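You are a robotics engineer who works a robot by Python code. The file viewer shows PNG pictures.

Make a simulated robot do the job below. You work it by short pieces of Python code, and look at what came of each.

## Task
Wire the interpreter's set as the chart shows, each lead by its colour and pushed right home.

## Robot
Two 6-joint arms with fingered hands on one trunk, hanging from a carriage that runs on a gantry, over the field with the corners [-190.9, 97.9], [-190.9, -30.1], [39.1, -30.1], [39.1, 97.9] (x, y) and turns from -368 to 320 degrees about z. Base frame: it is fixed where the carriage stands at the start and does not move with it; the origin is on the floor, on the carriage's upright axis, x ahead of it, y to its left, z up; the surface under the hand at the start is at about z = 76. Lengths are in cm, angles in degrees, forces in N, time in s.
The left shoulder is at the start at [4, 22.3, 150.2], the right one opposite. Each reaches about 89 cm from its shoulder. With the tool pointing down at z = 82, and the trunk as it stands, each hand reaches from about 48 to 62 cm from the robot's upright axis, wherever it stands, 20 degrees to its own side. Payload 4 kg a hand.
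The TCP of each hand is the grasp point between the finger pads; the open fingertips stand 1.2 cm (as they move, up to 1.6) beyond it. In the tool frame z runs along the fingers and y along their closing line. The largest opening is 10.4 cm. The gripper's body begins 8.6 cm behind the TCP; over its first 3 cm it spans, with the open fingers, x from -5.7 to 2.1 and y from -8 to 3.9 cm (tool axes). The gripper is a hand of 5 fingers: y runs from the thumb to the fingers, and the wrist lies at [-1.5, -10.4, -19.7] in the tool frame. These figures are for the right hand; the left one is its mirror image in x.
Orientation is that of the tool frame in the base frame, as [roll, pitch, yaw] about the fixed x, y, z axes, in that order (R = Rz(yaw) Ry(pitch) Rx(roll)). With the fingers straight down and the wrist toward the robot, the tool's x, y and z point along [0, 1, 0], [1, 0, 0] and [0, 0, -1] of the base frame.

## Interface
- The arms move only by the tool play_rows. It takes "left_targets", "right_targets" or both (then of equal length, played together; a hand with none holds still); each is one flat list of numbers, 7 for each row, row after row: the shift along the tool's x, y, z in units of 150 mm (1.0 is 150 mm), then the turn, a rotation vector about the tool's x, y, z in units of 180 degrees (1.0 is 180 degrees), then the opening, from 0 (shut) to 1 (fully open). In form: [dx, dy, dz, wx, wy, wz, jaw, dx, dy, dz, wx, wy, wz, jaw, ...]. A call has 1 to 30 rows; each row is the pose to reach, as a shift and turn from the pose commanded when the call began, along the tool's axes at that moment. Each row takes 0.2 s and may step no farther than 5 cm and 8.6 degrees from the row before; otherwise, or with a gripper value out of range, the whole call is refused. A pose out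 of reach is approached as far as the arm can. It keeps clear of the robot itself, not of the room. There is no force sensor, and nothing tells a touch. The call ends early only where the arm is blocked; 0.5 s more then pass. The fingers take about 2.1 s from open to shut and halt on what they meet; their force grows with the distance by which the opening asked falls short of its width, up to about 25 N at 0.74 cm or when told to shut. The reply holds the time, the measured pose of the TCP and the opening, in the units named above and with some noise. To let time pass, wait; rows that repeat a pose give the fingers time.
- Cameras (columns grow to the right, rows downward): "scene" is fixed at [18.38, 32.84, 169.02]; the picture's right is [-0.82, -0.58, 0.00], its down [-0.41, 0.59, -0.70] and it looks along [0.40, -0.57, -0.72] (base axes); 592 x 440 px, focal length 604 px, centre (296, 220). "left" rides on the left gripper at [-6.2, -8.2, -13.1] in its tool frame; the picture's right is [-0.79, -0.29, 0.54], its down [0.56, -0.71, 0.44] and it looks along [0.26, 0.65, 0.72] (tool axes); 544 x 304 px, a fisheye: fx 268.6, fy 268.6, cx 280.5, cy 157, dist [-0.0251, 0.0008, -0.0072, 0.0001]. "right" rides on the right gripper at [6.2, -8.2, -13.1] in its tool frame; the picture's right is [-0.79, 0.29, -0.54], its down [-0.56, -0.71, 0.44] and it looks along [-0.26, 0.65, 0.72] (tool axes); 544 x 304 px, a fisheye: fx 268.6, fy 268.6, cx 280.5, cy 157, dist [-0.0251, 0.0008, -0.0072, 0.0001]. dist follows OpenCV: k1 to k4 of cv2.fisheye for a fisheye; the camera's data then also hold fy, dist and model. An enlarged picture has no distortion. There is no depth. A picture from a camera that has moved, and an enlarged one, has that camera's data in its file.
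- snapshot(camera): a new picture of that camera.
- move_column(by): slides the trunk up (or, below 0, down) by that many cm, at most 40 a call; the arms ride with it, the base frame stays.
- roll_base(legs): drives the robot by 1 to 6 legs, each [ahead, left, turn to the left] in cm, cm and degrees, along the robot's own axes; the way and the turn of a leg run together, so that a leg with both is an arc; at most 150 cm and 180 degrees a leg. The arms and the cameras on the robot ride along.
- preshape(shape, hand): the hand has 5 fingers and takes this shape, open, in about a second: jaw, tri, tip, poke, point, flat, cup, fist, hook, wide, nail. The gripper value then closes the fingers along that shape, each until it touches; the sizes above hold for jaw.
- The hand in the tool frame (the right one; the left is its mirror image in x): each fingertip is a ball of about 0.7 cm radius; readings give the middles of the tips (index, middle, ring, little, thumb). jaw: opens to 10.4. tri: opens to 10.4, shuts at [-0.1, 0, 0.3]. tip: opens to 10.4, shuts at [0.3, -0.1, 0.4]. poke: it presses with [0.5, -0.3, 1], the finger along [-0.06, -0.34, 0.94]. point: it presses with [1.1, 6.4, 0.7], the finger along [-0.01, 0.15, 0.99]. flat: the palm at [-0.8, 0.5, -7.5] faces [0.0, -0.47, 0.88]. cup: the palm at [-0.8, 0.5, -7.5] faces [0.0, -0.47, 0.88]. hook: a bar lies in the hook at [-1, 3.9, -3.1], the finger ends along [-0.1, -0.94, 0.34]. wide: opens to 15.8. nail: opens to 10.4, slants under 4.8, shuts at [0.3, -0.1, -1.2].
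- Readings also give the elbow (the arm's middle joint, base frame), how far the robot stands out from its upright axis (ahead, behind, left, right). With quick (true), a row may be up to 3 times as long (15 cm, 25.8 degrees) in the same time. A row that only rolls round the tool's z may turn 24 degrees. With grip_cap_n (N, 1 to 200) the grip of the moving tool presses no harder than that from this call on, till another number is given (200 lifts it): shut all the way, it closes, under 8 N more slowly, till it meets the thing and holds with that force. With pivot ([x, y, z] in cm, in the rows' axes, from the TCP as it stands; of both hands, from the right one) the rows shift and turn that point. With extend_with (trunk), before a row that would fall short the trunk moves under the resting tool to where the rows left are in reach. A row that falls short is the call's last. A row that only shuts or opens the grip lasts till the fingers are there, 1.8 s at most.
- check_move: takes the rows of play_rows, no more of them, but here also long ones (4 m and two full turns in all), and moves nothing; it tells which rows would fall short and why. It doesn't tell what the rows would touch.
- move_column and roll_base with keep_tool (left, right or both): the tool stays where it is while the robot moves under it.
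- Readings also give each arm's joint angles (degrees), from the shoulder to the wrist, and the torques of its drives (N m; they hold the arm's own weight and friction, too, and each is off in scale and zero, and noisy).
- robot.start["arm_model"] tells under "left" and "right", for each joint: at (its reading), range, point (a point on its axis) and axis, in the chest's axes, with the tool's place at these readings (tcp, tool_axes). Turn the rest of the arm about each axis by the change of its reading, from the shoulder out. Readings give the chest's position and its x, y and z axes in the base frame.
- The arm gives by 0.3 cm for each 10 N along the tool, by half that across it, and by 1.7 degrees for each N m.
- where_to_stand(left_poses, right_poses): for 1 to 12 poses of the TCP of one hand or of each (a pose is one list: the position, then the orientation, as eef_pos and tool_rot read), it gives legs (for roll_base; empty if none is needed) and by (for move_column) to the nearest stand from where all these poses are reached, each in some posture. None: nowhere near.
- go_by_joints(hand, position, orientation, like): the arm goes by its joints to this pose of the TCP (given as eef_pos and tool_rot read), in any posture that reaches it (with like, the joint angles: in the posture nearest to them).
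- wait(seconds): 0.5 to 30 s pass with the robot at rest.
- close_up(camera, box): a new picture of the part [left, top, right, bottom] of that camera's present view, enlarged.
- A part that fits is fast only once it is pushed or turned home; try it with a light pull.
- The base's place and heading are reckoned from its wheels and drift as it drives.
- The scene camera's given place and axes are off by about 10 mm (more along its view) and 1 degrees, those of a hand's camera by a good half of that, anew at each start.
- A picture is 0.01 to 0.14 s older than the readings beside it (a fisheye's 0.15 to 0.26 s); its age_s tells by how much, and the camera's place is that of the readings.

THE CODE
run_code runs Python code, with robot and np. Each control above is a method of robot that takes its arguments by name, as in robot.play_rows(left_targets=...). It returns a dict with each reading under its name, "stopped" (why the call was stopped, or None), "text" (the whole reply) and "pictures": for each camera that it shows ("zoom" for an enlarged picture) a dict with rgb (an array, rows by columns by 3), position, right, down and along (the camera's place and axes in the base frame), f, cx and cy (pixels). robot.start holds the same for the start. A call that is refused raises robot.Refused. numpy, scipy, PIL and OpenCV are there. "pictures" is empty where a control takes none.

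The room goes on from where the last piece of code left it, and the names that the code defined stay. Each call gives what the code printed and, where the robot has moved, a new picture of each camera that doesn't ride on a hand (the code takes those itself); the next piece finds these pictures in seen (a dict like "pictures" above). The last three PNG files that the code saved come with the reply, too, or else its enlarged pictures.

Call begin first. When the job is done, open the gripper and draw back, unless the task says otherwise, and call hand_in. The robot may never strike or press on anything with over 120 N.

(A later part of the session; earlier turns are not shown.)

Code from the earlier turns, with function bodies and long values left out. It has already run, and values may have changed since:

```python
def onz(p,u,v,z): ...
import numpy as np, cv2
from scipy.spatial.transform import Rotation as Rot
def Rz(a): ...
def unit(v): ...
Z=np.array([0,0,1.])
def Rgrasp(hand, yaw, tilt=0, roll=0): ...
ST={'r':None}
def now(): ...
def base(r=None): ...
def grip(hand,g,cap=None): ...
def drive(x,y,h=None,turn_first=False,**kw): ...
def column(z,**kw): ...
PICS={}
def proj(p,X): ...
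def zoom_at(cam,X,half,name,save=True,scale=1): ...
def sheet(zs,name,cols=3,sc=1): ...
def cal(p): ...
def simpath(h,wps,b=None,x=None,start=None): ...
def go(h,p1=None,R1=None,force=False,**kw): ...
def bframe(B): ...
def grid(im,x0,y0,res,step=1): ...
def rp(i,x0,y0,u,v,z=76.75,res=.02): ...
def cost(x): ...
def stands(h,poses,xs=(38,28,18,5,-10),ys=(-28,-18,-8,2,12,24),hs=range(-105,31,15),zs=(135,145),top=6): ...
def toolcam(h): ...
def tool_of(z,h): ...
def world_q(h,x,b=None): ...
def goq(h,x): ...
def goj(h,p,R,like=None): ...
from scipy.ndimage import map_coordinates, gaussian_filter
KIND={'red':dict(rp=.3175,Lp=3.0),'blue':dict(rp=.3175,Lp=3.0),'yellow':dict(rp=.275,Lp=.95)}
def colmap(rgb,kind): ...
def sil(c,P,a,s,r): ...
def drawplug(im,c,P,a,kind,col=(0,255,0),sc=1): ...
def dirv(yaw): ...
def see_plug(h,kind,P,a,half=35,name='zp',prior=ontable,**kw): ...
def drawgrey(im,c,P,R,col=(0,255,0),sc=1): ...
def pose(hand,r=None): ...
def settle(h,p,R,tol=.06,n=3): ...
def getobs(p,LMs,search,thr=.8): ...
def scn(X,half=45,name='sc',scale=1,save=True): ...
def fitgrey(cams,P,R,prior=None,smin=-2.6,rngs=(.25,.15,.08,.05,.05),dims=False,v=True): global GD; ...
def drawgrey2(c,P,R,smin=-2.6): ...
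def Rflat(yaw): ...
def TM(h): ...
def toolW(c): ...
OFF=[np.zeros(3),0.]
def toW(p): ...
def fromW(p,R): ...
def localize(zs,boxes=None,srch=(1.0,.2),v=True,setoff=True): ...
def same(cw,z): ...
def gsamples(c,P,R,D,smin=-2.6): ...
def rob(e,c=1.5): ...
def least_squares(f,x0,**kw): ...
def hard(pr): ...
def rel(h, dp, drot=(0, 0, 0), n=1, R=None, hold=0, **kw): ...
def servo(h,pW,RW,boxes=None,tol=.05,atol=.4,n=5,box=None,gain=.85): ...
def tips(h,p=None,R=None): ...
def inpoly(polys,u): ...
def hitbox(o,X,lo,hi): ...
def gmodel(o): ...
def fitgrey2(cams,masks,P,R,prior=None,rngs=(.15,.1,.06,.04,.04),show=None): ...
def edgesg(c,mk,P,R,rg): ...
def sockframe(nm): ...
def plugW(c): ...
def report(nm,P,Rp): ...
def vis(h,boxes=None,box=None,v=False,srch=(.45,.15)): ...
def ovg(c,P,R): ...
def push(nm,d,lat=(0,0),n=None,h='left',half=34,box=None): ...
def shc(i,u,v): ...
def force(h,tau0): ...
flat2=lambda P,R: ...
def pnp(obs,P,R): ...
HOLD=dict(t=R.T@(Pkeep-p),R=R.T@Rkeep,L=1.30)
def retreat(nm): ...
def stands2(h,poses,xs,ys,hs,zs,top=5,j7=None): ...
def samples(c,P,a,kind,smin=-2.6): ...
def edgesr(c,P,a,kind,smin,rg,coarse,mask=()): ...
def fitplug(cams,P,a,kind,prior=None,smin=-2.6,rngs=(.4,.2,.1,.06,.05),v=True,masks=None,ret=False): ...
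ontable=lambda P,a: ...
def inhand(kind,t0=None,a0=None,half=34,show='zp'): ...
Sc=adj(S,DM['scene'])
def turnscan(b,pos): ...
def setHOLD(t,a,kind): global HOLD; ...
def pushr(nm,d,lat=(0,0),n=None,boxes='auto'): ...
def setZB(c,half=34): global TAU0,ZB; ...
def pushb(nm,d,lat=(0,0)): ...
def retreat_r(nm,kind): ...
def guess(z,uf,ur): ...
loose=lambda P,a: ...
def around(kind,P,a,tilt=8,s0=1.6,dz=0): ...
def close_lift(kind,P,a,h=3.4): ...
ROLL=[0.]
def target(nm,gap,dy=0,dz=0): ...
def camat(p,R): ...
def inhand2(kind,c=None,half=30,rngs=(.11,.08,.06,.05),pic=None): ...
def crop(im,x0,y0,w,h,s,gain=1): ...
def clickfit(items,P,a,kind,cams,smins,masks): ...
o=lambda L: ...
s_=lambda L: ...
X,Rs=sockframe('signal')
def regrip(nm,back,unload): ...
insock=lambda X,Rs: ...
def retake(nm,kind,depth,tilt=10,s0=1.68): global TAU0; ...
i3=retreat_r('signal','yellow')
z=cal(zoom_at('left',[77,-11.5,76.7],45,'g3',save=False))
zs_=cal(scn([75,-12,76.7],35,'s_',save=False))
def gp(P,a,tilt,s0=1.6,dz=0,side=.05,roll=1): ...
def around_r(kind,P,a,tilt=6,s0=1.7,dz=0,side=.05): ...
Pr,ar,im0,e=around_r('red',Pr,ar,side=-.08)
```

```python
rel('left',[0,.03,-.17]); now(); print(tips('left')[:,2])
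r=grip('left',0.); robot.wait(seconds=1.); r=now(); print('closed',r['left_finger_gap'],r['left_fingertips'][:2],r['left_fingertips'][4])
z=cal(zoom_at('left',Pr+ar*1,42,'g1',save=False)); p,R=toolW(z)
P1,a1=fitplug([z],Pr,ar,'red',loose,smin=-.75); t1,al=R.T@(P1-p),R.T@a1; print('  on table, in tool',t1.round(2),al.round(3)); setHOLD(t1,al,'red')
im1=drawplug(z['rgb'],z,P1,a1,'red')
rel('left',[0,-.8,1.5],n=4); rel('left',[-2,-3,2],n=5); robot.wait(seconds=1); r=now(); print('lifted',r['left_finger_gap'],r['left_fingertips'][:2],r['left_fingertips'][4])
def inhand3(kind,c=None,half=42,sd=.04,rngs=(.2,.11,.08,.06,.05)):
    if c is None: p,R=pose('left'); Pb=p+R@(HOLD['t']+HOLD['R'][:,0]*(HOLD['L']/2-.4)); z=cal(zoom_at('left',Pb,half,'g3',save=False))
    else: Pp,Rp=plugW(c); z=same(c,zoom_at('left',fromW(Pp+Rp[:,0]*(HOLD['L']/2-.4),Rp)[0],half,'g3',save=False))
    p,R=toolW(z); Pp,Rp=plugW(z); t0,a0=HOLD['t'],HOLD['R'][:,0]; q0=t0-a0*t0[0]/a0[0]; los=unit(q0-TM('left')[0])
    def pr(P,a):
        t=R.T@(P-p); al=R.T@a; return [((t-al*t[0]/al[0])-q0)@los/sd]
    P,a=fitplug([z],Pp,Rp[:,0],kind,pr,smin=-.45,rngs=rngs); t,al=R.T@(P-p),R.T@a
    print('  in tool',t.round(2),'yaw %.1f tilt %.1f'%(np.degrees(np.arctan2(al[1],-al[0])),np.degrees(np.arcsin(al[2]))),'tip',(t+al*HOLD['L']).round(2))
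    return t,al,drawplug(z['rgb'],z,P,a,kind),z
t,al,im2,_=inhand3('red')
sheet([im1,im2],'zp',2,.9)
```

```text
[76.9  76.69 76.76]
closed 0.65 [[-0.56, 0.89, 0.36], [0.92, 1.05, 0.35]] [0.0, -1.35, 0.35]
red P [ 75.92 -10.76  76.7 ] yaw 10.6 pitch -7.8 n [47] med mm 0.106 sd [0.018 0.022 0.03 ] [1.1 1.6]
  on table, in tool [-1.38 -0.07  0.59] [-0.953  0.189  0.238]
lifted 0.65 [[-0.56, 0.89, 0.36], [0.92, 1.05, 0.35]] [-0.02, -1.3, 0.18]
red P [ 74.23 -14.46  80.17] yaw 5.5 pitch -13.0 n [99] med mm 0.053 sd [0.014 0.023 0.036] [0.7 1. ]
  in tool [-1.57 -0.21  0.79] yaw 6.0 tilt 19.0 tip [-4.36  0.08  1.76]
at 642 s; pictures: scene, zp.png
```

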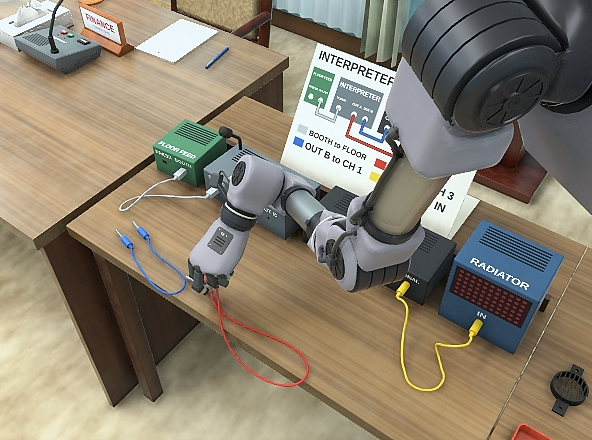

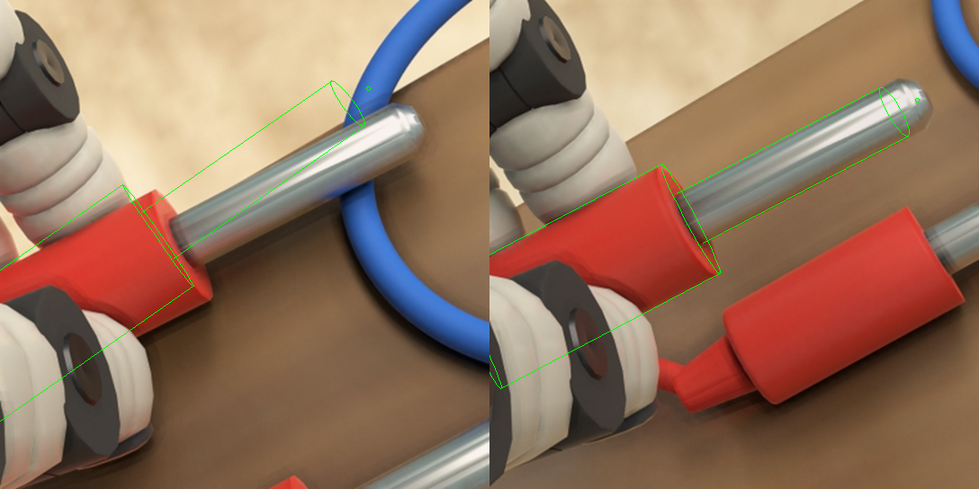

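```python
z1=cal(PICS['g1']); p,R=toolW(z1)
P0=onz(z1,183/.9,246/.9,76.7); T0=onz(z1,419/.9,126/.9,76.7); print('len',np.linalg.norm(T0-P0))
P1,a1=fitplug([z1],P0,T0-P0,'red',loose,smin=-.45,rngs=(.08,.06,.05)); t1,al=R.T@(P1-p),R.T@a1; print('  on table, in tool',t1.round(2),al.round(3)); setHOLD(t1,al,'red')
t,al,im2,zo=inhand3('red',rngs=(.11,.08,.06,.05))
p,R=toolW(zo); Pp,ap=p+R@t,R@al
zs_=cal(scn(Pp,25,'s_',save=False))
sheet([drawplug(z1['rgb'],z1,P1,a1,'red'),im2,drawplug(zs_['rgb'],zs_,Pp,ap,'red')],'zp',3,.85)
```

```text
len 2.929647153121486
red P [ 76.13 -11.01  76.69] yaw -2.3 pitch -1.0 n [95] med mm 0.024 sd [0.006 0.017 0.027] [0.3 0.4]
  on table, in tool [-1.59 -0.32  0.62] [-0.992 -0.032  0.12 ]
red P [ 74.23 -14.55  80.32] yaw -2.6 pitch -0.2 n [97] med mm 0.026 sd [0.007 0.02  0.032] [0.2 0.4]
  in tool [-1.58 -0.3   0.64] yaw -2.1 tilt 6.1 tip [-4.54 -0.4   0.96]
at 642 s; pictures: zp.png
```

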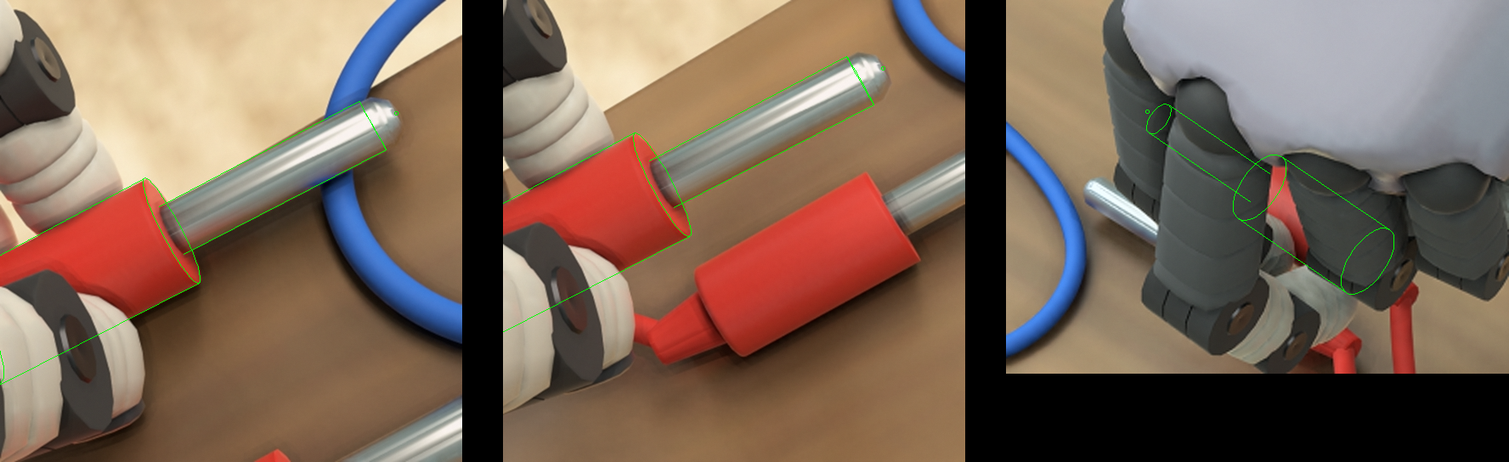

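```python
setHOLD(t,al,'red'); ROLL[0]=-4
go('left',[69,-19,83],Rgrasp('left',-45,6),step=1.2,ang=4)
b=base(); drive(b[0]-16,b[1],None)
drive(-4,-22,-55,keep_tool='left')
pt,Rt=target('ch3',3); print(pt.round(1),simpath('left',[(pt+[0,0,1],Rt),target('ch3',-3)]))
go('left',pt+[0,0,1],Rt,step=1.2,ang=4); robot.wait(seconds=.5)
c=vis('left',v=True,srch=(1.,.15))
t,al,im,zo=inhand3('red',c,rngs=(.11,.08,.06,.05)); Pp,Rp=plugW(c)
zs_=cal(scn(Pp,28,'s_',save=False))
sheet([im,drawplug(zs_['rgb'],zs_,Pp,Rp[:,0],'red')],'zp',2)
```

```text
left at [68.95, -19.19, 82.95] err [-0.18 -0.17 -0.02] [ 0.2 -0.   0.1] q [-6.4, -1.2, 0.0, 83.0, -39.7, -67.9, 93.0]
base (1.03, -27.15, -33.4, 143.32)
base (-4.32, -22.29, -56.2, 143.18)
[ 50.8 -28.3  80.4] (True, array([ -6.3770448 ,   7.51467271,  80.25160083, -22.64632461,
       -54.30489666,  72.8227255 ]))
left at [50.88, -28.3, 81.24] err [ 0.05  0.   -0.11] [-0.2 -0.3  0.3] q [-14.6, 13.0, 0.0, 87.7, -18.1, -53.9, 74.5]
loc n [5, 2] med px 0.05 tool W [ 50.79 -28.23  81.24] W-base [-0.05  0.07 -0.09] [ 0.03  0.05 -0.06]
red P [ 50.55 -29.88  80.67] yaw -89.2 pitch -0.6 n [99] med mm 0.091 sd [0.017 0.007 0.034] [0.2 0.4]
  in tool [-1.57 -0.27  0.77] yaw -1.5 tilt 6.9 tip [-4.52 -0.35  1.12]
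at 656 s; pictures: scene, zp.png
```

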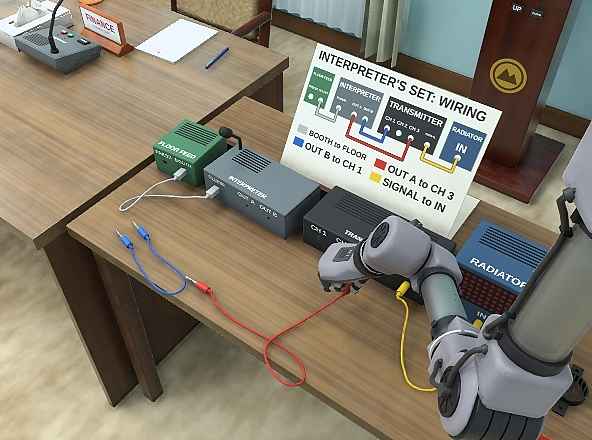

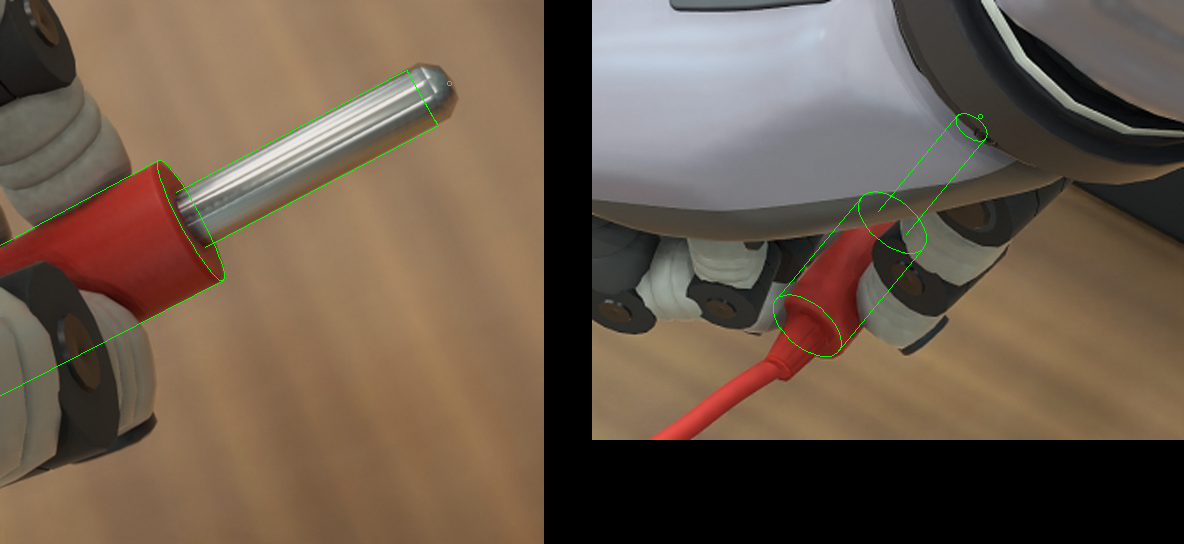

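```python
p,R=toolW(zo)
m_sc=[[(0,0),(592,0),(592,200),(330,360),(272,325),(266,270),(292,228),(245,240),(190,298),(178,340),(0,340)]]
P1,a1=fitplug([zo,zs_],Pp,Rp[:,0],'red',None,smin=[-.45,-2.7],masks=[(),m_sc],rngs=(.11,.08,.06,.05))
t,al=R.T@(P1-p),R.T@a1; print(t.round(2),al.round(3),'tip',(t+al*2.97).round(2),'before',(HOLD['t']+HOLD['R'][:,0]*2.97).round(2))
sheet([drawplug(zo['rgb'],zo,P1,a1,'red'),drawplug(zs_['rgb'],zs_,P1,a1,'red')],'zp',2)
```

```text
red P [ 50.51 -29.9   80.73] yaw -89.0 pitch -0.7 n [99, 11] med mm 0.102 sd [0.009 0.004 0.018] [0.2 0.4]
[-1.59 -0.31  0.71] [-0.992 -0.022  0.121] tip [-4.53 -0.37  1.07] before [-4.54 -0.4   0.96]
at 656 s; pictures: zp.png
```

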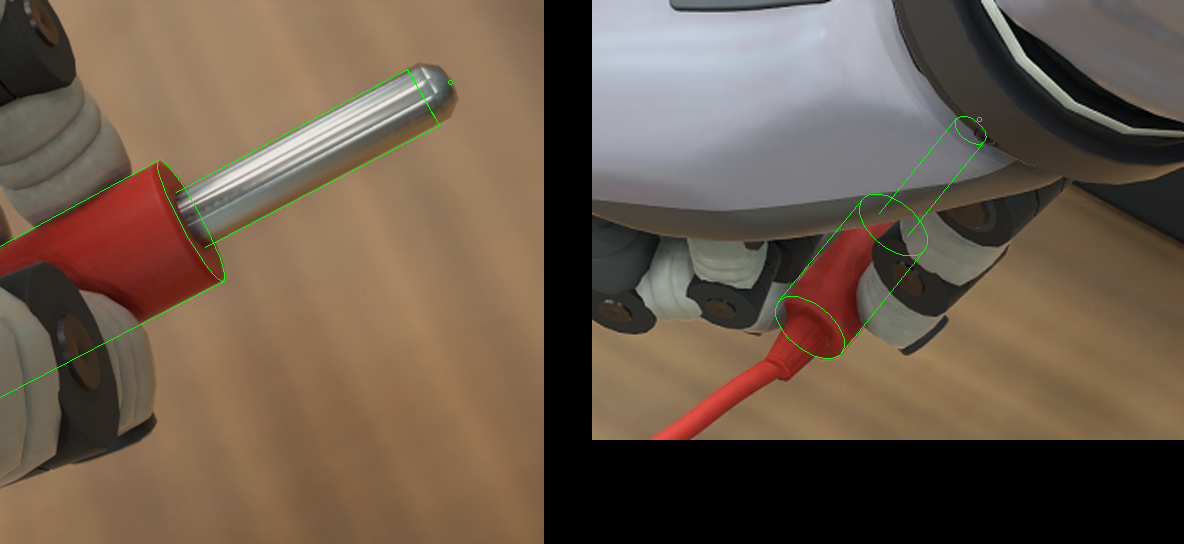

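```python
setHOLD((t+HOLD['t'])/2,unit(al+HOLD['R'][:,0]),'red'); HOLD['L']=3.0
c=servo('left',*target('ch3',.35),None,tol=.04)
Pp,Rp=plugW(c); tip,_=report('ch3',Pp,Rp[:,0]); setZB(c,44); ims=[]
im,tip=pushr('ch3',.27,(-tip[1]*.7,-tip[2]*.7)); TAU0=np.array(ST['r']['left_joint torques']); ims.append(im)
im,tip=pushr('ch3',.35,(-tip[1]*.7,-tip[2]*.7)); ims.append(im)
im,tip=pushr('ch3',.4,(-tip[1]*.5,-tip[2]*.5)); ims.append(im)
sheet(ims,'zp',3,.8)
```

```text
servo 5 err [-0.02 -0.02  0.05] [0.1 0.1 0.2]
ch3 tip in/left/up [-0.33 -0.01  0.04] yaw 0.2 pitch -0.1 
ch3 cmd 0.27 tip in/left/up [-0.08  0.03 -0.09] ang [0.2 0.1] F [ 1.  -1.1 -1.8] gap 0.56
ch3 cmd 0.35 tip in/left/up [ 0.26  0.11 -0.01] ang [ 0.2 -0.1] F [ 0.8 -1.7 -0.8] gap 0.52
ch3 cmd 0.4 tip in/left/up [0.57 0.01 0.07] ang [ 0.2 -0.1] F [ 0.6 -2.  -0.5] gap 0.52
at 665 s; pictures: scene, zp.png
```

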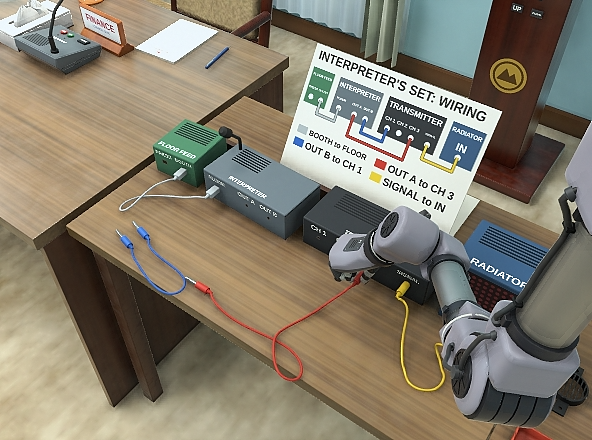

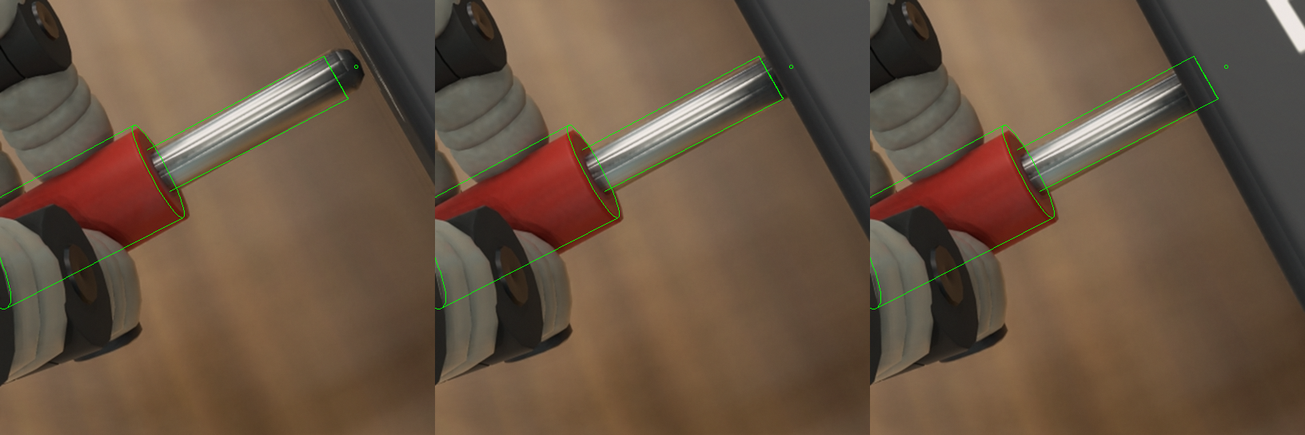

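```python
def drive_in(nm,tip,L,fmax=19,maxlag=1.15):
    ims=[]; cmd=tip[0]; y0=tip[1:].copy()*0
    for k in range(14):
        d=.5 if tip[0]<L-1.0 else .25
        im,tip=pushr(nm,d,np.clip(-(tip[1:]-y0)*.4,-.05,.05)); cmd+=d; ims.append(im)
        if tip[0]>L+.04 or cmd-tip[0]>maxlag or abs(force('left',TAU0)[1])>fmax: break
    print('lag',round(cmd-tip[0],2)); return ims,tip,cmd-tip[0]
ims,tip,lag=drive_in('ch3',tip,3.0)
X,Rs=sockframe('ch3'); zs_=cal(scn(X,22,'s_',save=False))
sheet([ims[len(ims)//2],ims[-1],drawplug(zs_['rgb'],zs_,X,Rs[:,0],'red')],'zp',3,.8)
```

```text
ch3 cmd 0.5 tip in/left/up [1.12 0.06 0.02] ang [ 0.2 -0. ] F [ 1.4 -4.6 -2.2] gap 0.55
ch3 cmd 0.5 tip in/left/up [ 1.29  0.04 -0.  ] ang [ 0.2 -0.1] F [ 2.7 -8.5 -4.8] gap 0.55
ch3 cmd 0.5 tip in/left/up [ 1.8   0.04 -0.  ] ang [ 0.2 -0.2] F [ 1.6 -9.  -4.6] gap 0.55
ch3 cmd 0.5 tip in/left/up [ 2.02  0.06 -0.01] ang [ 0.2 -0.4] F [  4.  -15.3  -7.6] gap 0.58
ch3 cmd 0.25 tip in/left/up [ 2.1   0.04 -0.02] ang [ 0.3 -0.5] F [  4.2 -17.8  -8.3] gap 0.58
ch3 cmd 0.25 tip in/left/up [ 2.61 -0.03  0.06] ang [ 0.2 -0.4] F [  3.4 -13.7  -6.4] gap 0.59
ch3 cmd 0.25 tip in/left/up [ 2.82 -0.    0.01] ang [ 0.1 -0.5] F [  3.6 -15.   -7.6] gap 0.58
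ch3 cmd 0.25 tip in/left/up [3.08 0.   0.01] ang [ 0.1 -0.5] F [  4.5 -16.2  -9.2] gap 0.58
lag 0.5
at 675 s; pictures: scene, zp.png
```

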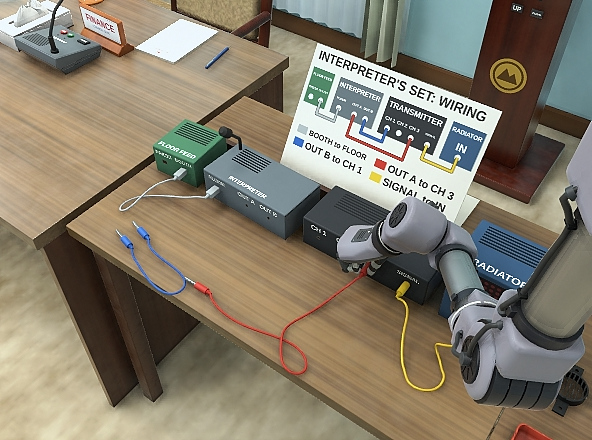

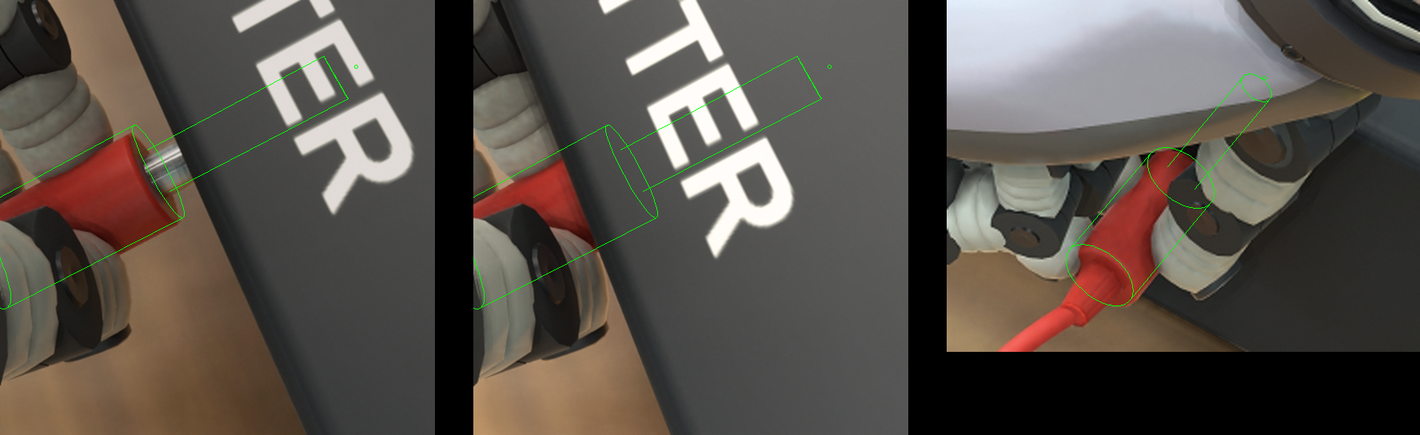

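```python
for d in (.2,-1.05,.9,-.45): im,tip=pushr('ch3',d)
grip('left',.28)
i3=retreat_r('ch3','red')
sheet([i3],'zp',1,.9)
```

```text
ch3 cmd 0.2 tip in/left/up [ 3.11  0.01 -0.01] ang [ 0.1 -0.6] F [  5.1 -18.7  -9.8] gap 0.58
ch3 cmd -1.05 tip in/left/up [ 2.97 -0.06  0.14] ang [-0.   0.1] F [-1.5 -0.8 -1. ] gap 0.51
ch3 cmd 0.9 tip in/left/up [3.11 0.   0.01] ang [ 0.2 -0.5] F [  4.  -13.5  -9.6] gap 0.51
ch3 cmd -0.45 tip in/left/up [3.07 0.02 0.03] ang [ 0.1 -0.2] F [ 0.7 -7.5 -4.7] gap 0.51
loc n [6, 5] med px 0.05 tool W [ 50.61 -27.78  85.78] W-base [-0.06  0.03 -0.04] [-0.03  0.   -0.1 ]
red P [ 50.49 -35.9   79.96] yaw -89.6 pitch 0.4 n [101] med mm 0.008 sd [0.007 0.004 0.017] [0.2 0.3]
gap to face -0.021
at 686 s; pictures: scene, zp.png
```

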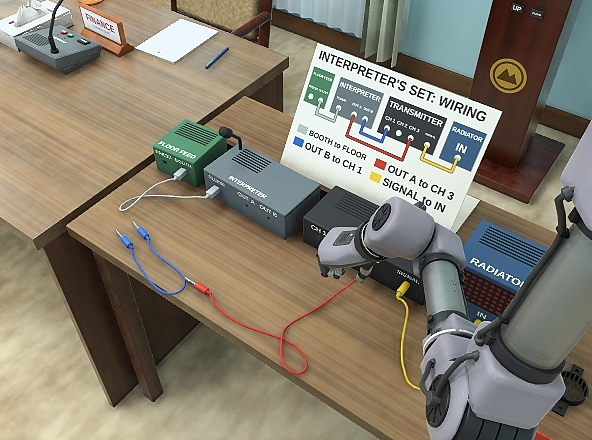

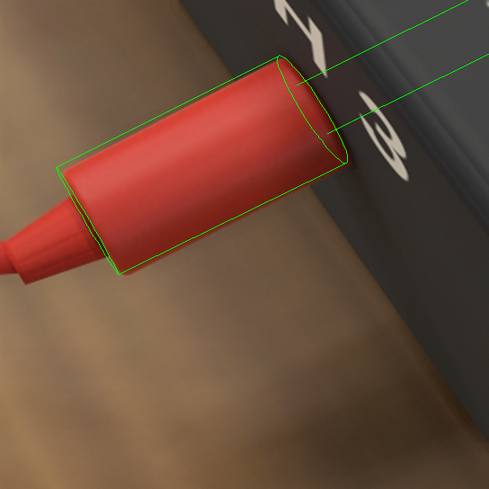

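```python
go('left',[54,-23,89],Rgrasp('left',-90,6)); column(152)
P0=onz(Sc,197,285,76.7); P1=onz(Sc,207,291,76.7)
zs_=cal(scn(P0,30,'s_',save=False))
Pr,ar=fitplug([zs_],P0,P0-P1,'red',ontable,rngs=(.7,.4,.2,.1,.06))
drive(16,-28,-38)
p,R=gp(Pr,ar,6)
goj('left',p+[0,0,16],R,like=[10,9,70,-26,-95,125])
column(143); grip('left',.25)
OFF[0]=np.zeros(3);OFF[1]=0.
z=cal(zoom_at('left',Pr,45,'g3',save=False))
Pr2,ar2=fitplug([z],Pr,ar,'red',ontable,rngs=(.5,.3,.2,.1,.06),smin=-2.7)
sheet([drawplug(z['rgb'],z,Pr2,ar2,'red'),drawplug(zs_['rgb'],zs_,Pr,ar,'red')],'zp',2,.9)
```

```text
left at [53.99, -23.04, 88.8] err [-0.04 -0.   -0.29] [-0.2  0.1 -0.1] q [-25.3, 27.7, 0.0, 103.6, -9.8, -58.3, 78.6]
base (-4.32, -22.29, -56.2, 151.94)
red P [ 76.21 -14.18  76.7 ] yaw 0.2 pitch -0.1 n [156] med mm 0.082 sd [0.008 0.005 0.01 ] [0.1 0.2]
base (16.27, -27.92, -37.4, 151.84)
left [74.55, -14.2, 93.15] [8.9, 9.7, 0.0, 67.9, -24.2, -95.2, 128.2]
base (16.27, -27.92, -37.4, 143.13)
red P [ 76.35 -14.31  76.7 ] yaw 0.3 pitch -0.1 n [158] med mm 0.03 sd [0.005 0.004 0.01 ] [0.1 0.2]
at 696 s; pictures: scene, zp.png
```

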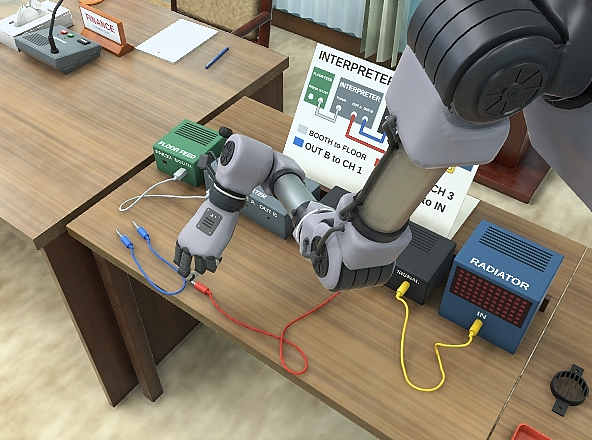

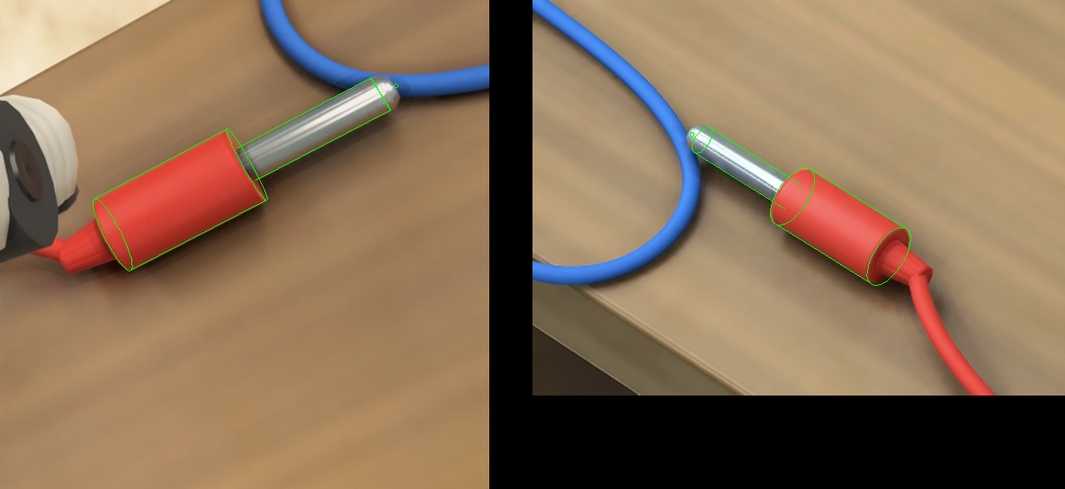

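```python
def coarse(z,P,a,kind,lat=.6,ax=.45,yawr=9):
    K=KIND[kind]; ch=[gaussian_filter(np.log(z['rgb'][...,k]+12.),2.) for k in range(3)]; Gs=[np.gradient(q) for q in ch]
    S_=samples(z,P,a,kind,-.45); X=[s[0] for s in S_]; N=[s[1] for s in S_]; Wt=[1.5 if s[2]!='p' else 1. for s in S_]
    _,v,w=sil(z,P,a,K['Lp'],.2)
    for u in(-.1,-.05,0,.05,.1): X.append(P+a*K['Lp']+w*u); N.append(a); Wt.append(2.)
    for sg in(-1,1):
        for k in(.25,.5,.75): X.append(P+a*(K['Lp']-.22*k)+w*sg*(.14+k*(K['rp']-.14))); N.append(unit(a+w*sg)); Wt.append(2.)
    X=np.array(X)-P; N=np.array(N); Wt=np.array(Wt); side=unit(np.cross(Z,a)); best=(-1,)
    n2=proj(z,P+X+.01*N)-proj(z,P+X); n2/=np.linalg.norm(n2,axis=1)[:,None]
    for yw in np.arange(-yawr,yawr+.1,1.):
        Q=Rz(yw); Xr=(X+a*1.4)@Q.T-a*1.4
        offs=np.array([side*dl+a*da for dl in np.arange(-lat,lat+.01,.04) for da in np.arange(-ax,ax+.01,.05)])
        U=proj(z,(P+offs[:,None]+Xr[None]).reshape(-1,3)); nn=np.tile(n2,(len(offs),1))
        g=np.sqrt(sum((map_coordinates(gx,U.T[::-1],order=1)*nn[:,0]+map_coordinates(gy,U.T[::-1],order=1)*nn[:,1])**2 for gy,gx in Gs))
        sc=(np.minimum(g,.06).reshape(len(offs),-1)*Wt).sum(1); i=np.argmax(sc)
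        if sc[i]>best[0]: best=(sc[i],P+offs[i]+Q@a*1.4-a*1.4,Q@a)
    return best[1],best[2]
def close_fit(kind,P,a,c=None):
    r=grip('left',0.); robot.wait(seconds=1.); r=now(); print('closed',r['left_finger_gap'],r['left_fingertips'][:2],r['left_fingertips'][4])
    if c is None: z=cal(zoom_at('left',P+a*1,42,'g1',save=False))
    else: z=same(vis('left'),zoom_at('left',fromW(P+a*1,np.eye(3))[0],42,'g1',save=False))
    p,R=toolW(z); P1,a1=coarse(z,P,a,kind)
    P1,a1=fitplug([z],P1,a1,kind,lambda P,a:[(P[2]-76.7)/.015,a[2]/.03],smin=-.45,rngs=(.08,.06,.05)); t1,al=R.T@(P1-p),R.T@a1; print('  on table, in tool',t1.round(2),al.round(3),'tip',(t1+al*3).round(2)); setHOLD(t1,al,kind)
    return drawplug(z['rgb'],z,P1,a1,kind)
KIND['red']['Lp']=KIND['blue']['Lp']=3.0
Pr,ar,im0,e=around_r('red',Pr2,ar2,side=.08)
rel('left',[e[0]*.6,e[1]*.6,min(e[2],0)-.08]); now(); print(tips('left')[:,2])
im1=close_fit('red',Pr,ar)
rel('left',[-.5,-.5,1.5],n=4); rel('left',[0,-2,2],n=4); robot.wait(seconds=1); r=now(); print('lifted',r['left_finger_gap'],r['left_fingertips'][:2],r['left_fingertips'][4])
t,al,im2,_=inhand3('red',rngs=(.11,.08,.06,.05))
sheet([im0,im1,im2],'zp',3,.8)
```

```text
red P [ 76.2  -14.38  76.7 ] yaw 0.4 pitch -0.2 n [126] med mm 0.011 sd [0.004 0.006 0.01 ] [0.1 0.2]
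red P [ 76.19 -14.37  76.7 ] yaw 0.5 pitch -0.1 n [126] med mm 0.012 sd [0.004 0.006 0.01 ] [0.1 0.2]
red P [ 76.29 -14.28  76.7 ] yaw 0.4 pitch -0.1 n [111] med mm 0.027 sd [0.004 0.007 0.01 ] [0.1 0.2]
tool err [ 0.02 -0.13  0.08] tips z [77.05 76.78 76.95]
[77.17 77.   77.07]
closed 0.62 [[-0.62, 1.04, 0.49], [1.0, 0.94, 0.22]] [-0.03, -1.17, 0.33]
red P [ 76.17 -14.25  76.69] yaw 1.6 pitch -0.9 n [98] med mm 0.034 sd [0.005 0.01  0.015] [0.3 0.4]
  on table, in tool [-1.62 -0.15  0.71] [-0.993  0.013  0.119] tip [-4.6  -0.11  1.07]
lifted 0.5 [[-0.56, 0.84, 0.41], [1.0, 0.94, 0.22]] [0.09, -1.29, 0.38]
red P [ 75.49 -16.94  79.6 ] yaw 8.4 pitch -4.8 n [63] med mm 0.108 sd [0.009 0.021 0.035] [0.4 0.5]
  in tool [-1.52 -0.14  0.92] yaw 7.7 tilt 10.7 tip [-4.44  0.25  1.47]
at 707 s; pictures: scene, zp.png
```

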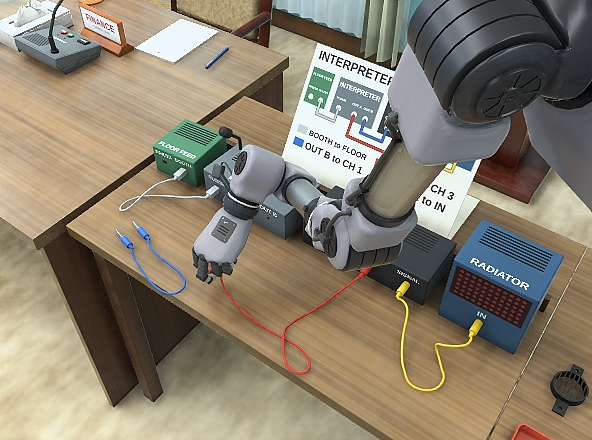

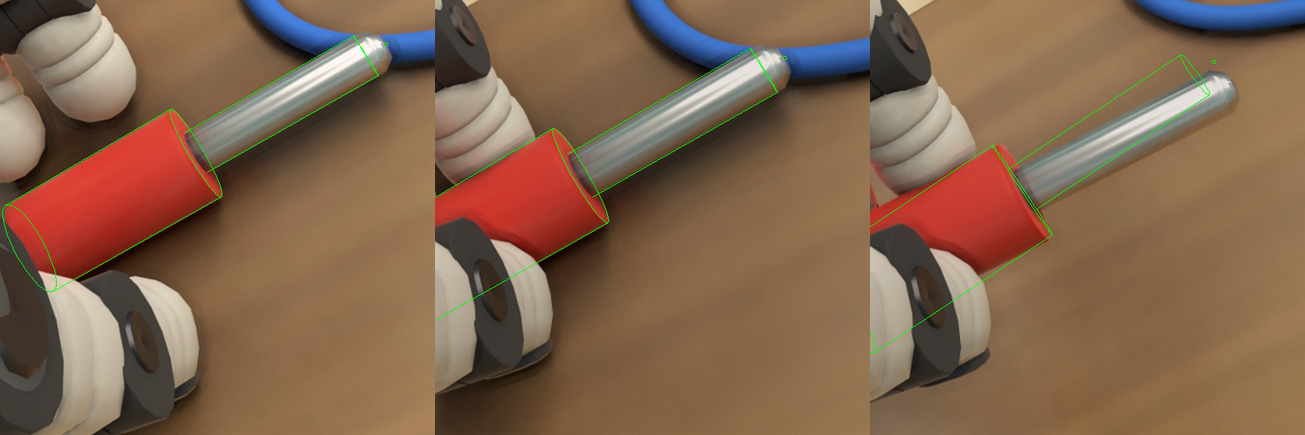

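```python
def inhand3(kind,c=None,half=42,sd=.04):
    if c is None: p,R=pose('left'); Pb=p+R@(HOLD['t']+HOLD['R'][:,0]*(HOLD['L']/2-.4)); z=cal(zoom_at('left',Pb,half,'g3',save=False))
    else: Pp,Rp=plugW(c); z=same(c,zoom_at('left',fromW(Pp+Rp[:,0]*(HOLD['L']/2-.4),Rp)[0],half,'g3',save=False))
    p,R=toolW(z); Pp,Rp=plugW(z); P0,A0=coarse(z,Pp,Rp[:,0],kind,.4,.3,6); t0,a0=R.T@(P0-p),R.T@A0; q0=t0-a0*t0[0]/a0[0]; los=unit(q0-TM('left')[0])
    def pr(P,a):
        t=R.T@(P-p); al=R.T@a; return [((t-al*t[0]/al[0])-q0)@los/sd]
    P,a=fitplug([z],P0,A0,kind,pr,smin=-.45,rngs=(.08,.06,.05)); t,al=R.T@(P-p),R.T@a
    print('  in tool',t.round(2),'yaw %.1f tilt %.1f'%(np.degrees(np.arctan2(al[1],-al[0])),np.degrees(np.arcsin(al[2]))),'tip',(t+al*HOLD['L']).round(2))
    return t,al,drawplug(z['rgb'],z,P,a,kind),z
t,al,im0,_=inhand3('red'); setHOLD(t,al,'red')
ROLL[0]=0
go('left',[77,-21,82],Rgrasp('left',-45,6),step=1.2,ang=4)
drive(26,-22,-52,keep_tool='left')
pt,Rt=target('outA',3); print(pt.round(1),simpath('left',[(pt+[0,0,1],Rt),target('outA',-3)]))
go('left',pt+[0,0,1],Rt,step=1.2,ang=4); robot.wait(seconds=.5)
c=vis('left',v=True,srch=(1.,.15))
t,al,im,zo=inhand3('red',c); Pp,Rp=plugW(c)
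zs_=cal(scn(Pp,28,'s_',save=False))
sheet([im0,im,drawplug(zs_['rgb'],zs_,Pp,Rp[:,0],'red')],'zp',3,.85)
```

```text
red P [ 75.53 -17.03  79.68] yaw 0.3 pitch -4.2 n [101] med mm 0.049 sd [0.007 0.02  0.032] [0.3 0.4]
  in tool [-1.57 -0.23  0.85] yaw -0.5 tilt 10.0 tip [-4.52 -0.25  1.37]
left at [77.18, -20.75, 81.97] err [0.04 0.14 0.07] [ 0.  -0.3 -0.4] q [4.6, 6.6, 0.0, 68.7, -32.6, -65.7, 95.8]
base (25.46, -22.21, -52.0, 143.17)
[ 80.6 -26.9  80.5] (True, array([ -7.89768479,   5.58088653,  80.2360856 , -25.48813135,
       -44.48341958,  69.54361401]))
left at [80.63, -26.72, 81.72] err [-0.13  0.25  0.24] [-0.2 -0.1  0.2] q [-16.2, 12.2, 0.0, 88.2, -19.6, -44.5, 71.0]
loc n [12, 8] med px 0.06 tool W [ 80.55 -26.68  81.69] W-base [ 0.1  -0.05 -0.09] [-0.01  0.04 -0.01]
red P [ 80.23 -28.38  81.06] yaw -92.1 pitch 0.4 n [95] med mm 0.074 sd [0.02  0.005 0.033] [0.3 0.4]
  in tool [-1.58 -0.28  0.92] yaw -0.4 tilt 9.7 tip [-4.53 -0.3   1.43]
at 719 s; pictures: scene, zp.png
```

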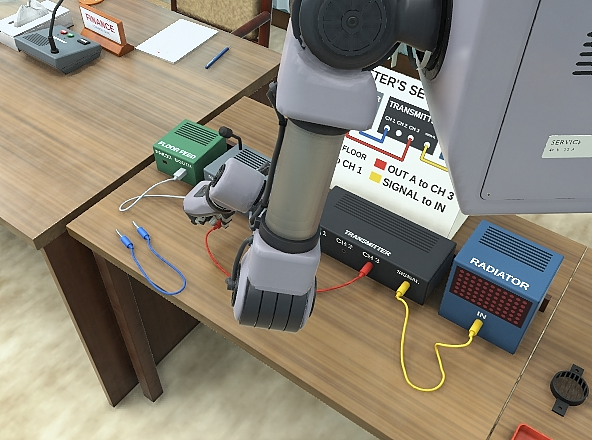

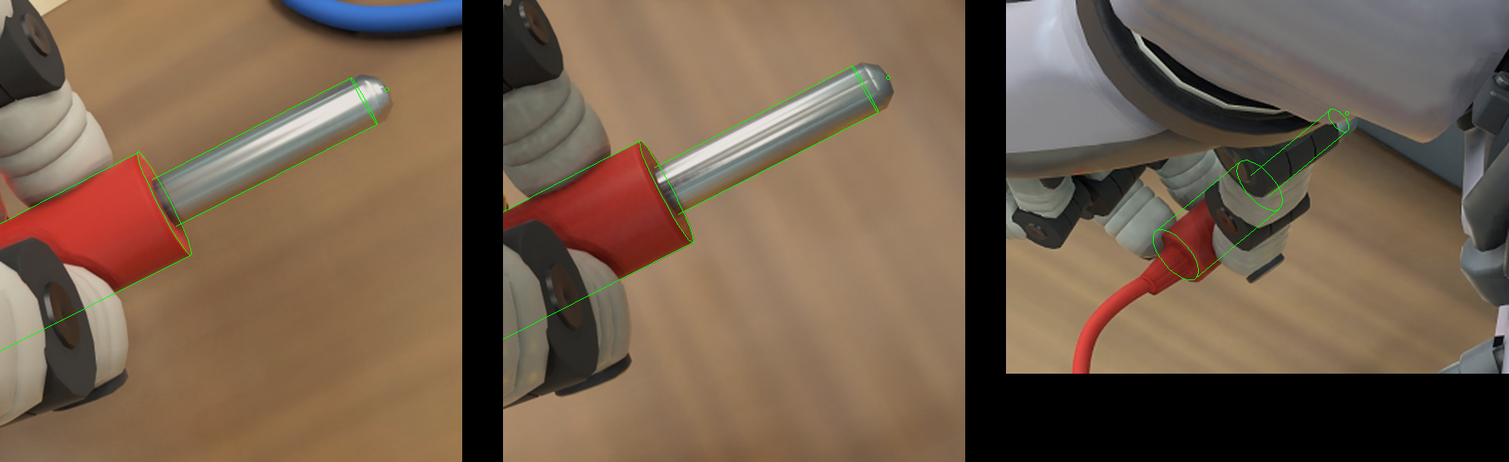

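```python
p,R=pose('left'); go('left',p,Rz(-16)@R,ang=4); robot.wait(seconds=.5)
c=vis('left'); t,al,im,zo=inhand3('red',c); p,R=toolW(zo); Pp,ap=p+R@t,R@al
zs_=cal(scn(Pp,22,'s_',save=False))
sheet([cv2.resize(drawplug(zs_['rgb'],zs_,Pp,ap,'red'),None,fx=1.6,fy=1.6,interpolation=cv2.INTER_CUBIC)],'zp',1)
```

```text
left at [80.58, -26.71, 81.62] err [ 0.11 -0.12 -0.09] [ 0.1  0.  -0.2] q [-17.7, 16.6, 0.0, 89.8, -4.7, -37.8, 50.3]
red P [ 79.75 -28.24  80.97] yaw -108.4 pitch 0.5 n [100] med mm 0.059 sd [0.019 0.004 0.033] [0.2 0.3]
  in tool [-1.58 -0.29  0.92] yaw -0.5 tilt 9.6 tip [-4.54 -0.31  1.42]
at 720 s; pictures: scene, zp.png
```

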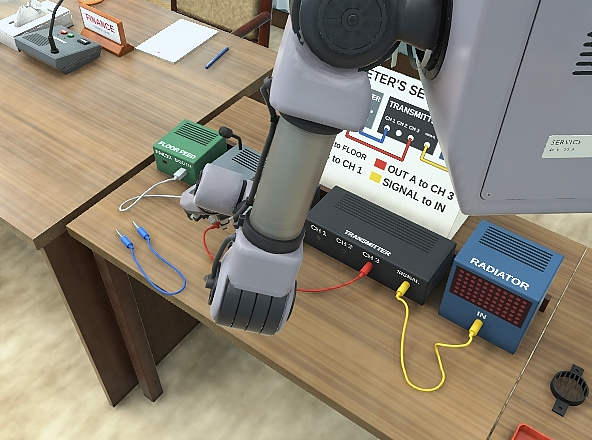

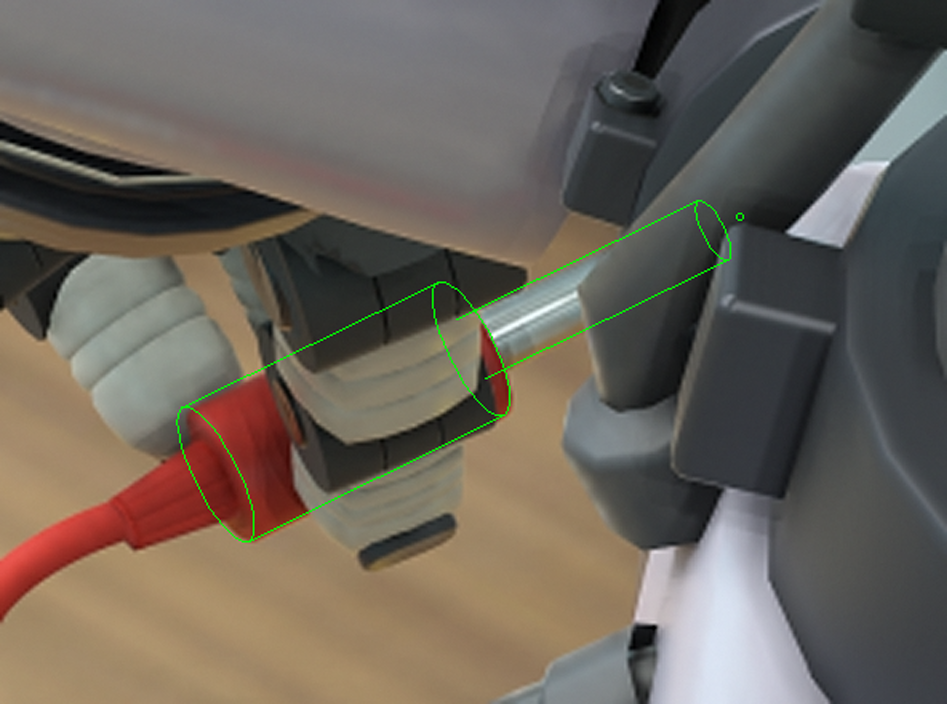

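```python
setHOLD(t,al,'red')
def start_in(nm):
    global TAU0
    pt,Rt=target(nm,1.5); go('left',*fromW(pt,Rt),step=1.2,ang=4)
    c=servo('left',*target(nm,.35),None,tol=.04)
    Pp,Rp=plugW(c); tip,_=report(nm,Pp,Rp[:,0]); setZB(c,44); ims=[]
    im,tip=pushr(nm,.27,(-tip[1]*.7,-tip[2]*.7)); TAU0=np.array(ST['r']['left_joint torques']); ims.append(im)
    im,tip=pushr(nm,.35,(-tip[1]*.7,-tip[2]*.7)); ims.append(im)
    im,tip=pushr(nm,.4,(-tip[1]*.5,-tip[2]*.5)); ims.append(im)
    sheet(ims,'zp',3,.8); return tip
tip=start_in('outA')
```

```text
left at [80.68, -28.29, 80.52] err [ 0.04  0.04 -0.07] [-0.1  0.1 -0. ] q [-12.9, 10.2, 0.0, 83.9, -21.4, -43.6, 70.3]
servo 5 err [-0.01 -0.06  0.04] [-0.1  0.1 -0.1]
outA tip in/left/up [-0.29 -0.02  0.05] yaw -0.1 pitch 0.1 
outA cmd 0.27 tip in/left/up [-0.13  0.11  0.03] ang [-0.1  0.1] F [ 0.6 -0.4 -0.1] gap 0.45
outA cmd 0.35 tip in/left/up [0.31 0.06 0.01] ang [-0.1  0.2] F [ 1.   0.2 -0.6] gap 0.45
outA cmd 0.4 tip in/left/up [ 0.78 -0.02  0.  ] ang [-0.1  0.2] F [ 0.  -0.7 -0.8] gap 0.45
at 731 s; pictures: scene, zp.png
```

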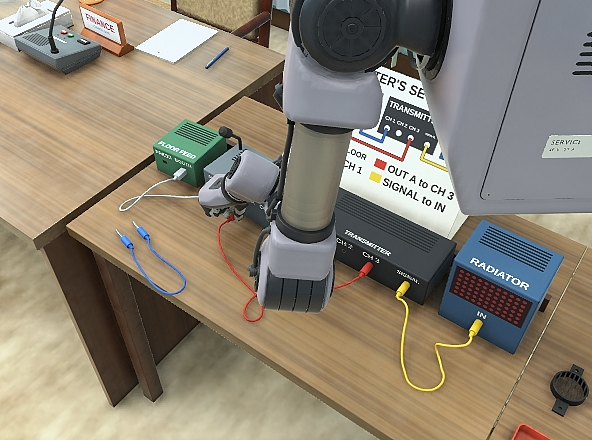

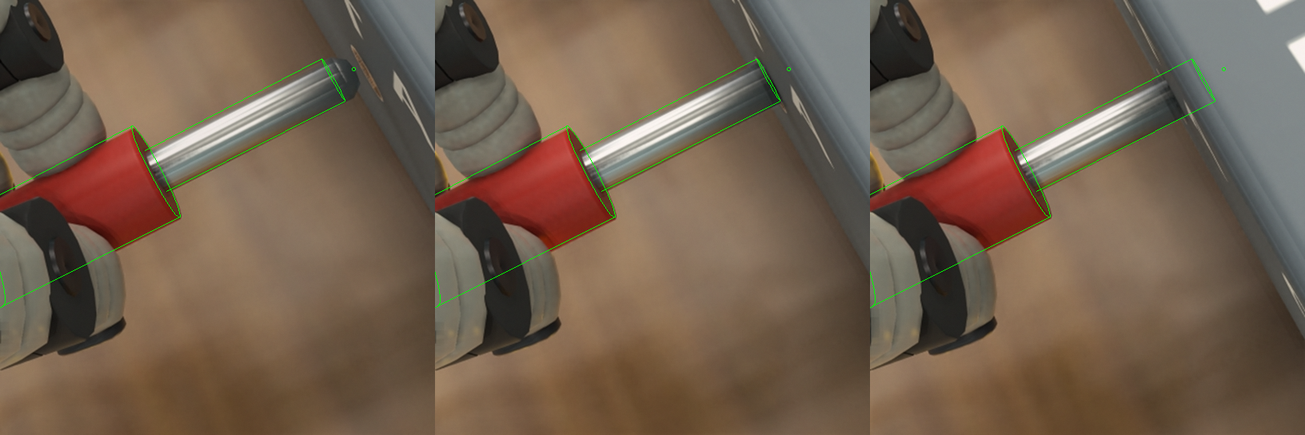

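```python
ims,tip,lag=drive_in('outA',tip,3.0)
X,Rs=sockframe('outA'); zs_=cal(scn(X,22,'s_',save=False))
sheet([ims[len(ims)//2],ims[-1],drawplug(zs_['rgb'],zs_,X,Rs[:,0],'red')],'zp',3,.8)
```

```text
outA cmd 0.5 tip in/left/up [ 1.1  -0.08 -0.02] ang [0. 0.] F [ 1.6 -5.  -3.3] gap 0.45
outA cmd 0.5 tip in/left/up [ 1.27 -0.07 -0.03] ang [ 0.  -0.1] F [ 0.7 -8.4 -4.5] gap 0.37
outA cmd 0.5 tip in/left/up [ 1.79  0.01 -0.04] ang [ 0.  -0.1] F [ 1.7 -8.4 -5. ] gap 0.37
outA cmd 0.5 tip in/left/up [ 2.03  0.07 -0.05] ang [ 0.  -0.4] F [  3.1 -14.3  -7.5] gap 0.38
outA cmd 0.25 tip in/left/up [ 2.12  0.01 -0.06] ang [ 0.  -0.5] F [  2.4 -16.4  -8. ] gap 0.38
outA cmd 0.25 tip in/left/up [ 2.62 -0.01  0.02] ang [ 0.  -0.3] F [  1.4 -12.9  -5.6] gap 0.38
outA cmd 0.25 tip in/left/up [ 2.9  -0.02  0.06] ang [ 0.  -0.3] F [  1.6 -14.2  -5.8] gap 0.38
outA cmd 0.25 tip in/left/up [ 3.13 -0.    0.02] ang [ 0.  -0.4] F [  2.  -15.3  -6.9] gap 0.38
lag 0.65
at 740 s; pictures: scene, zp.png
```

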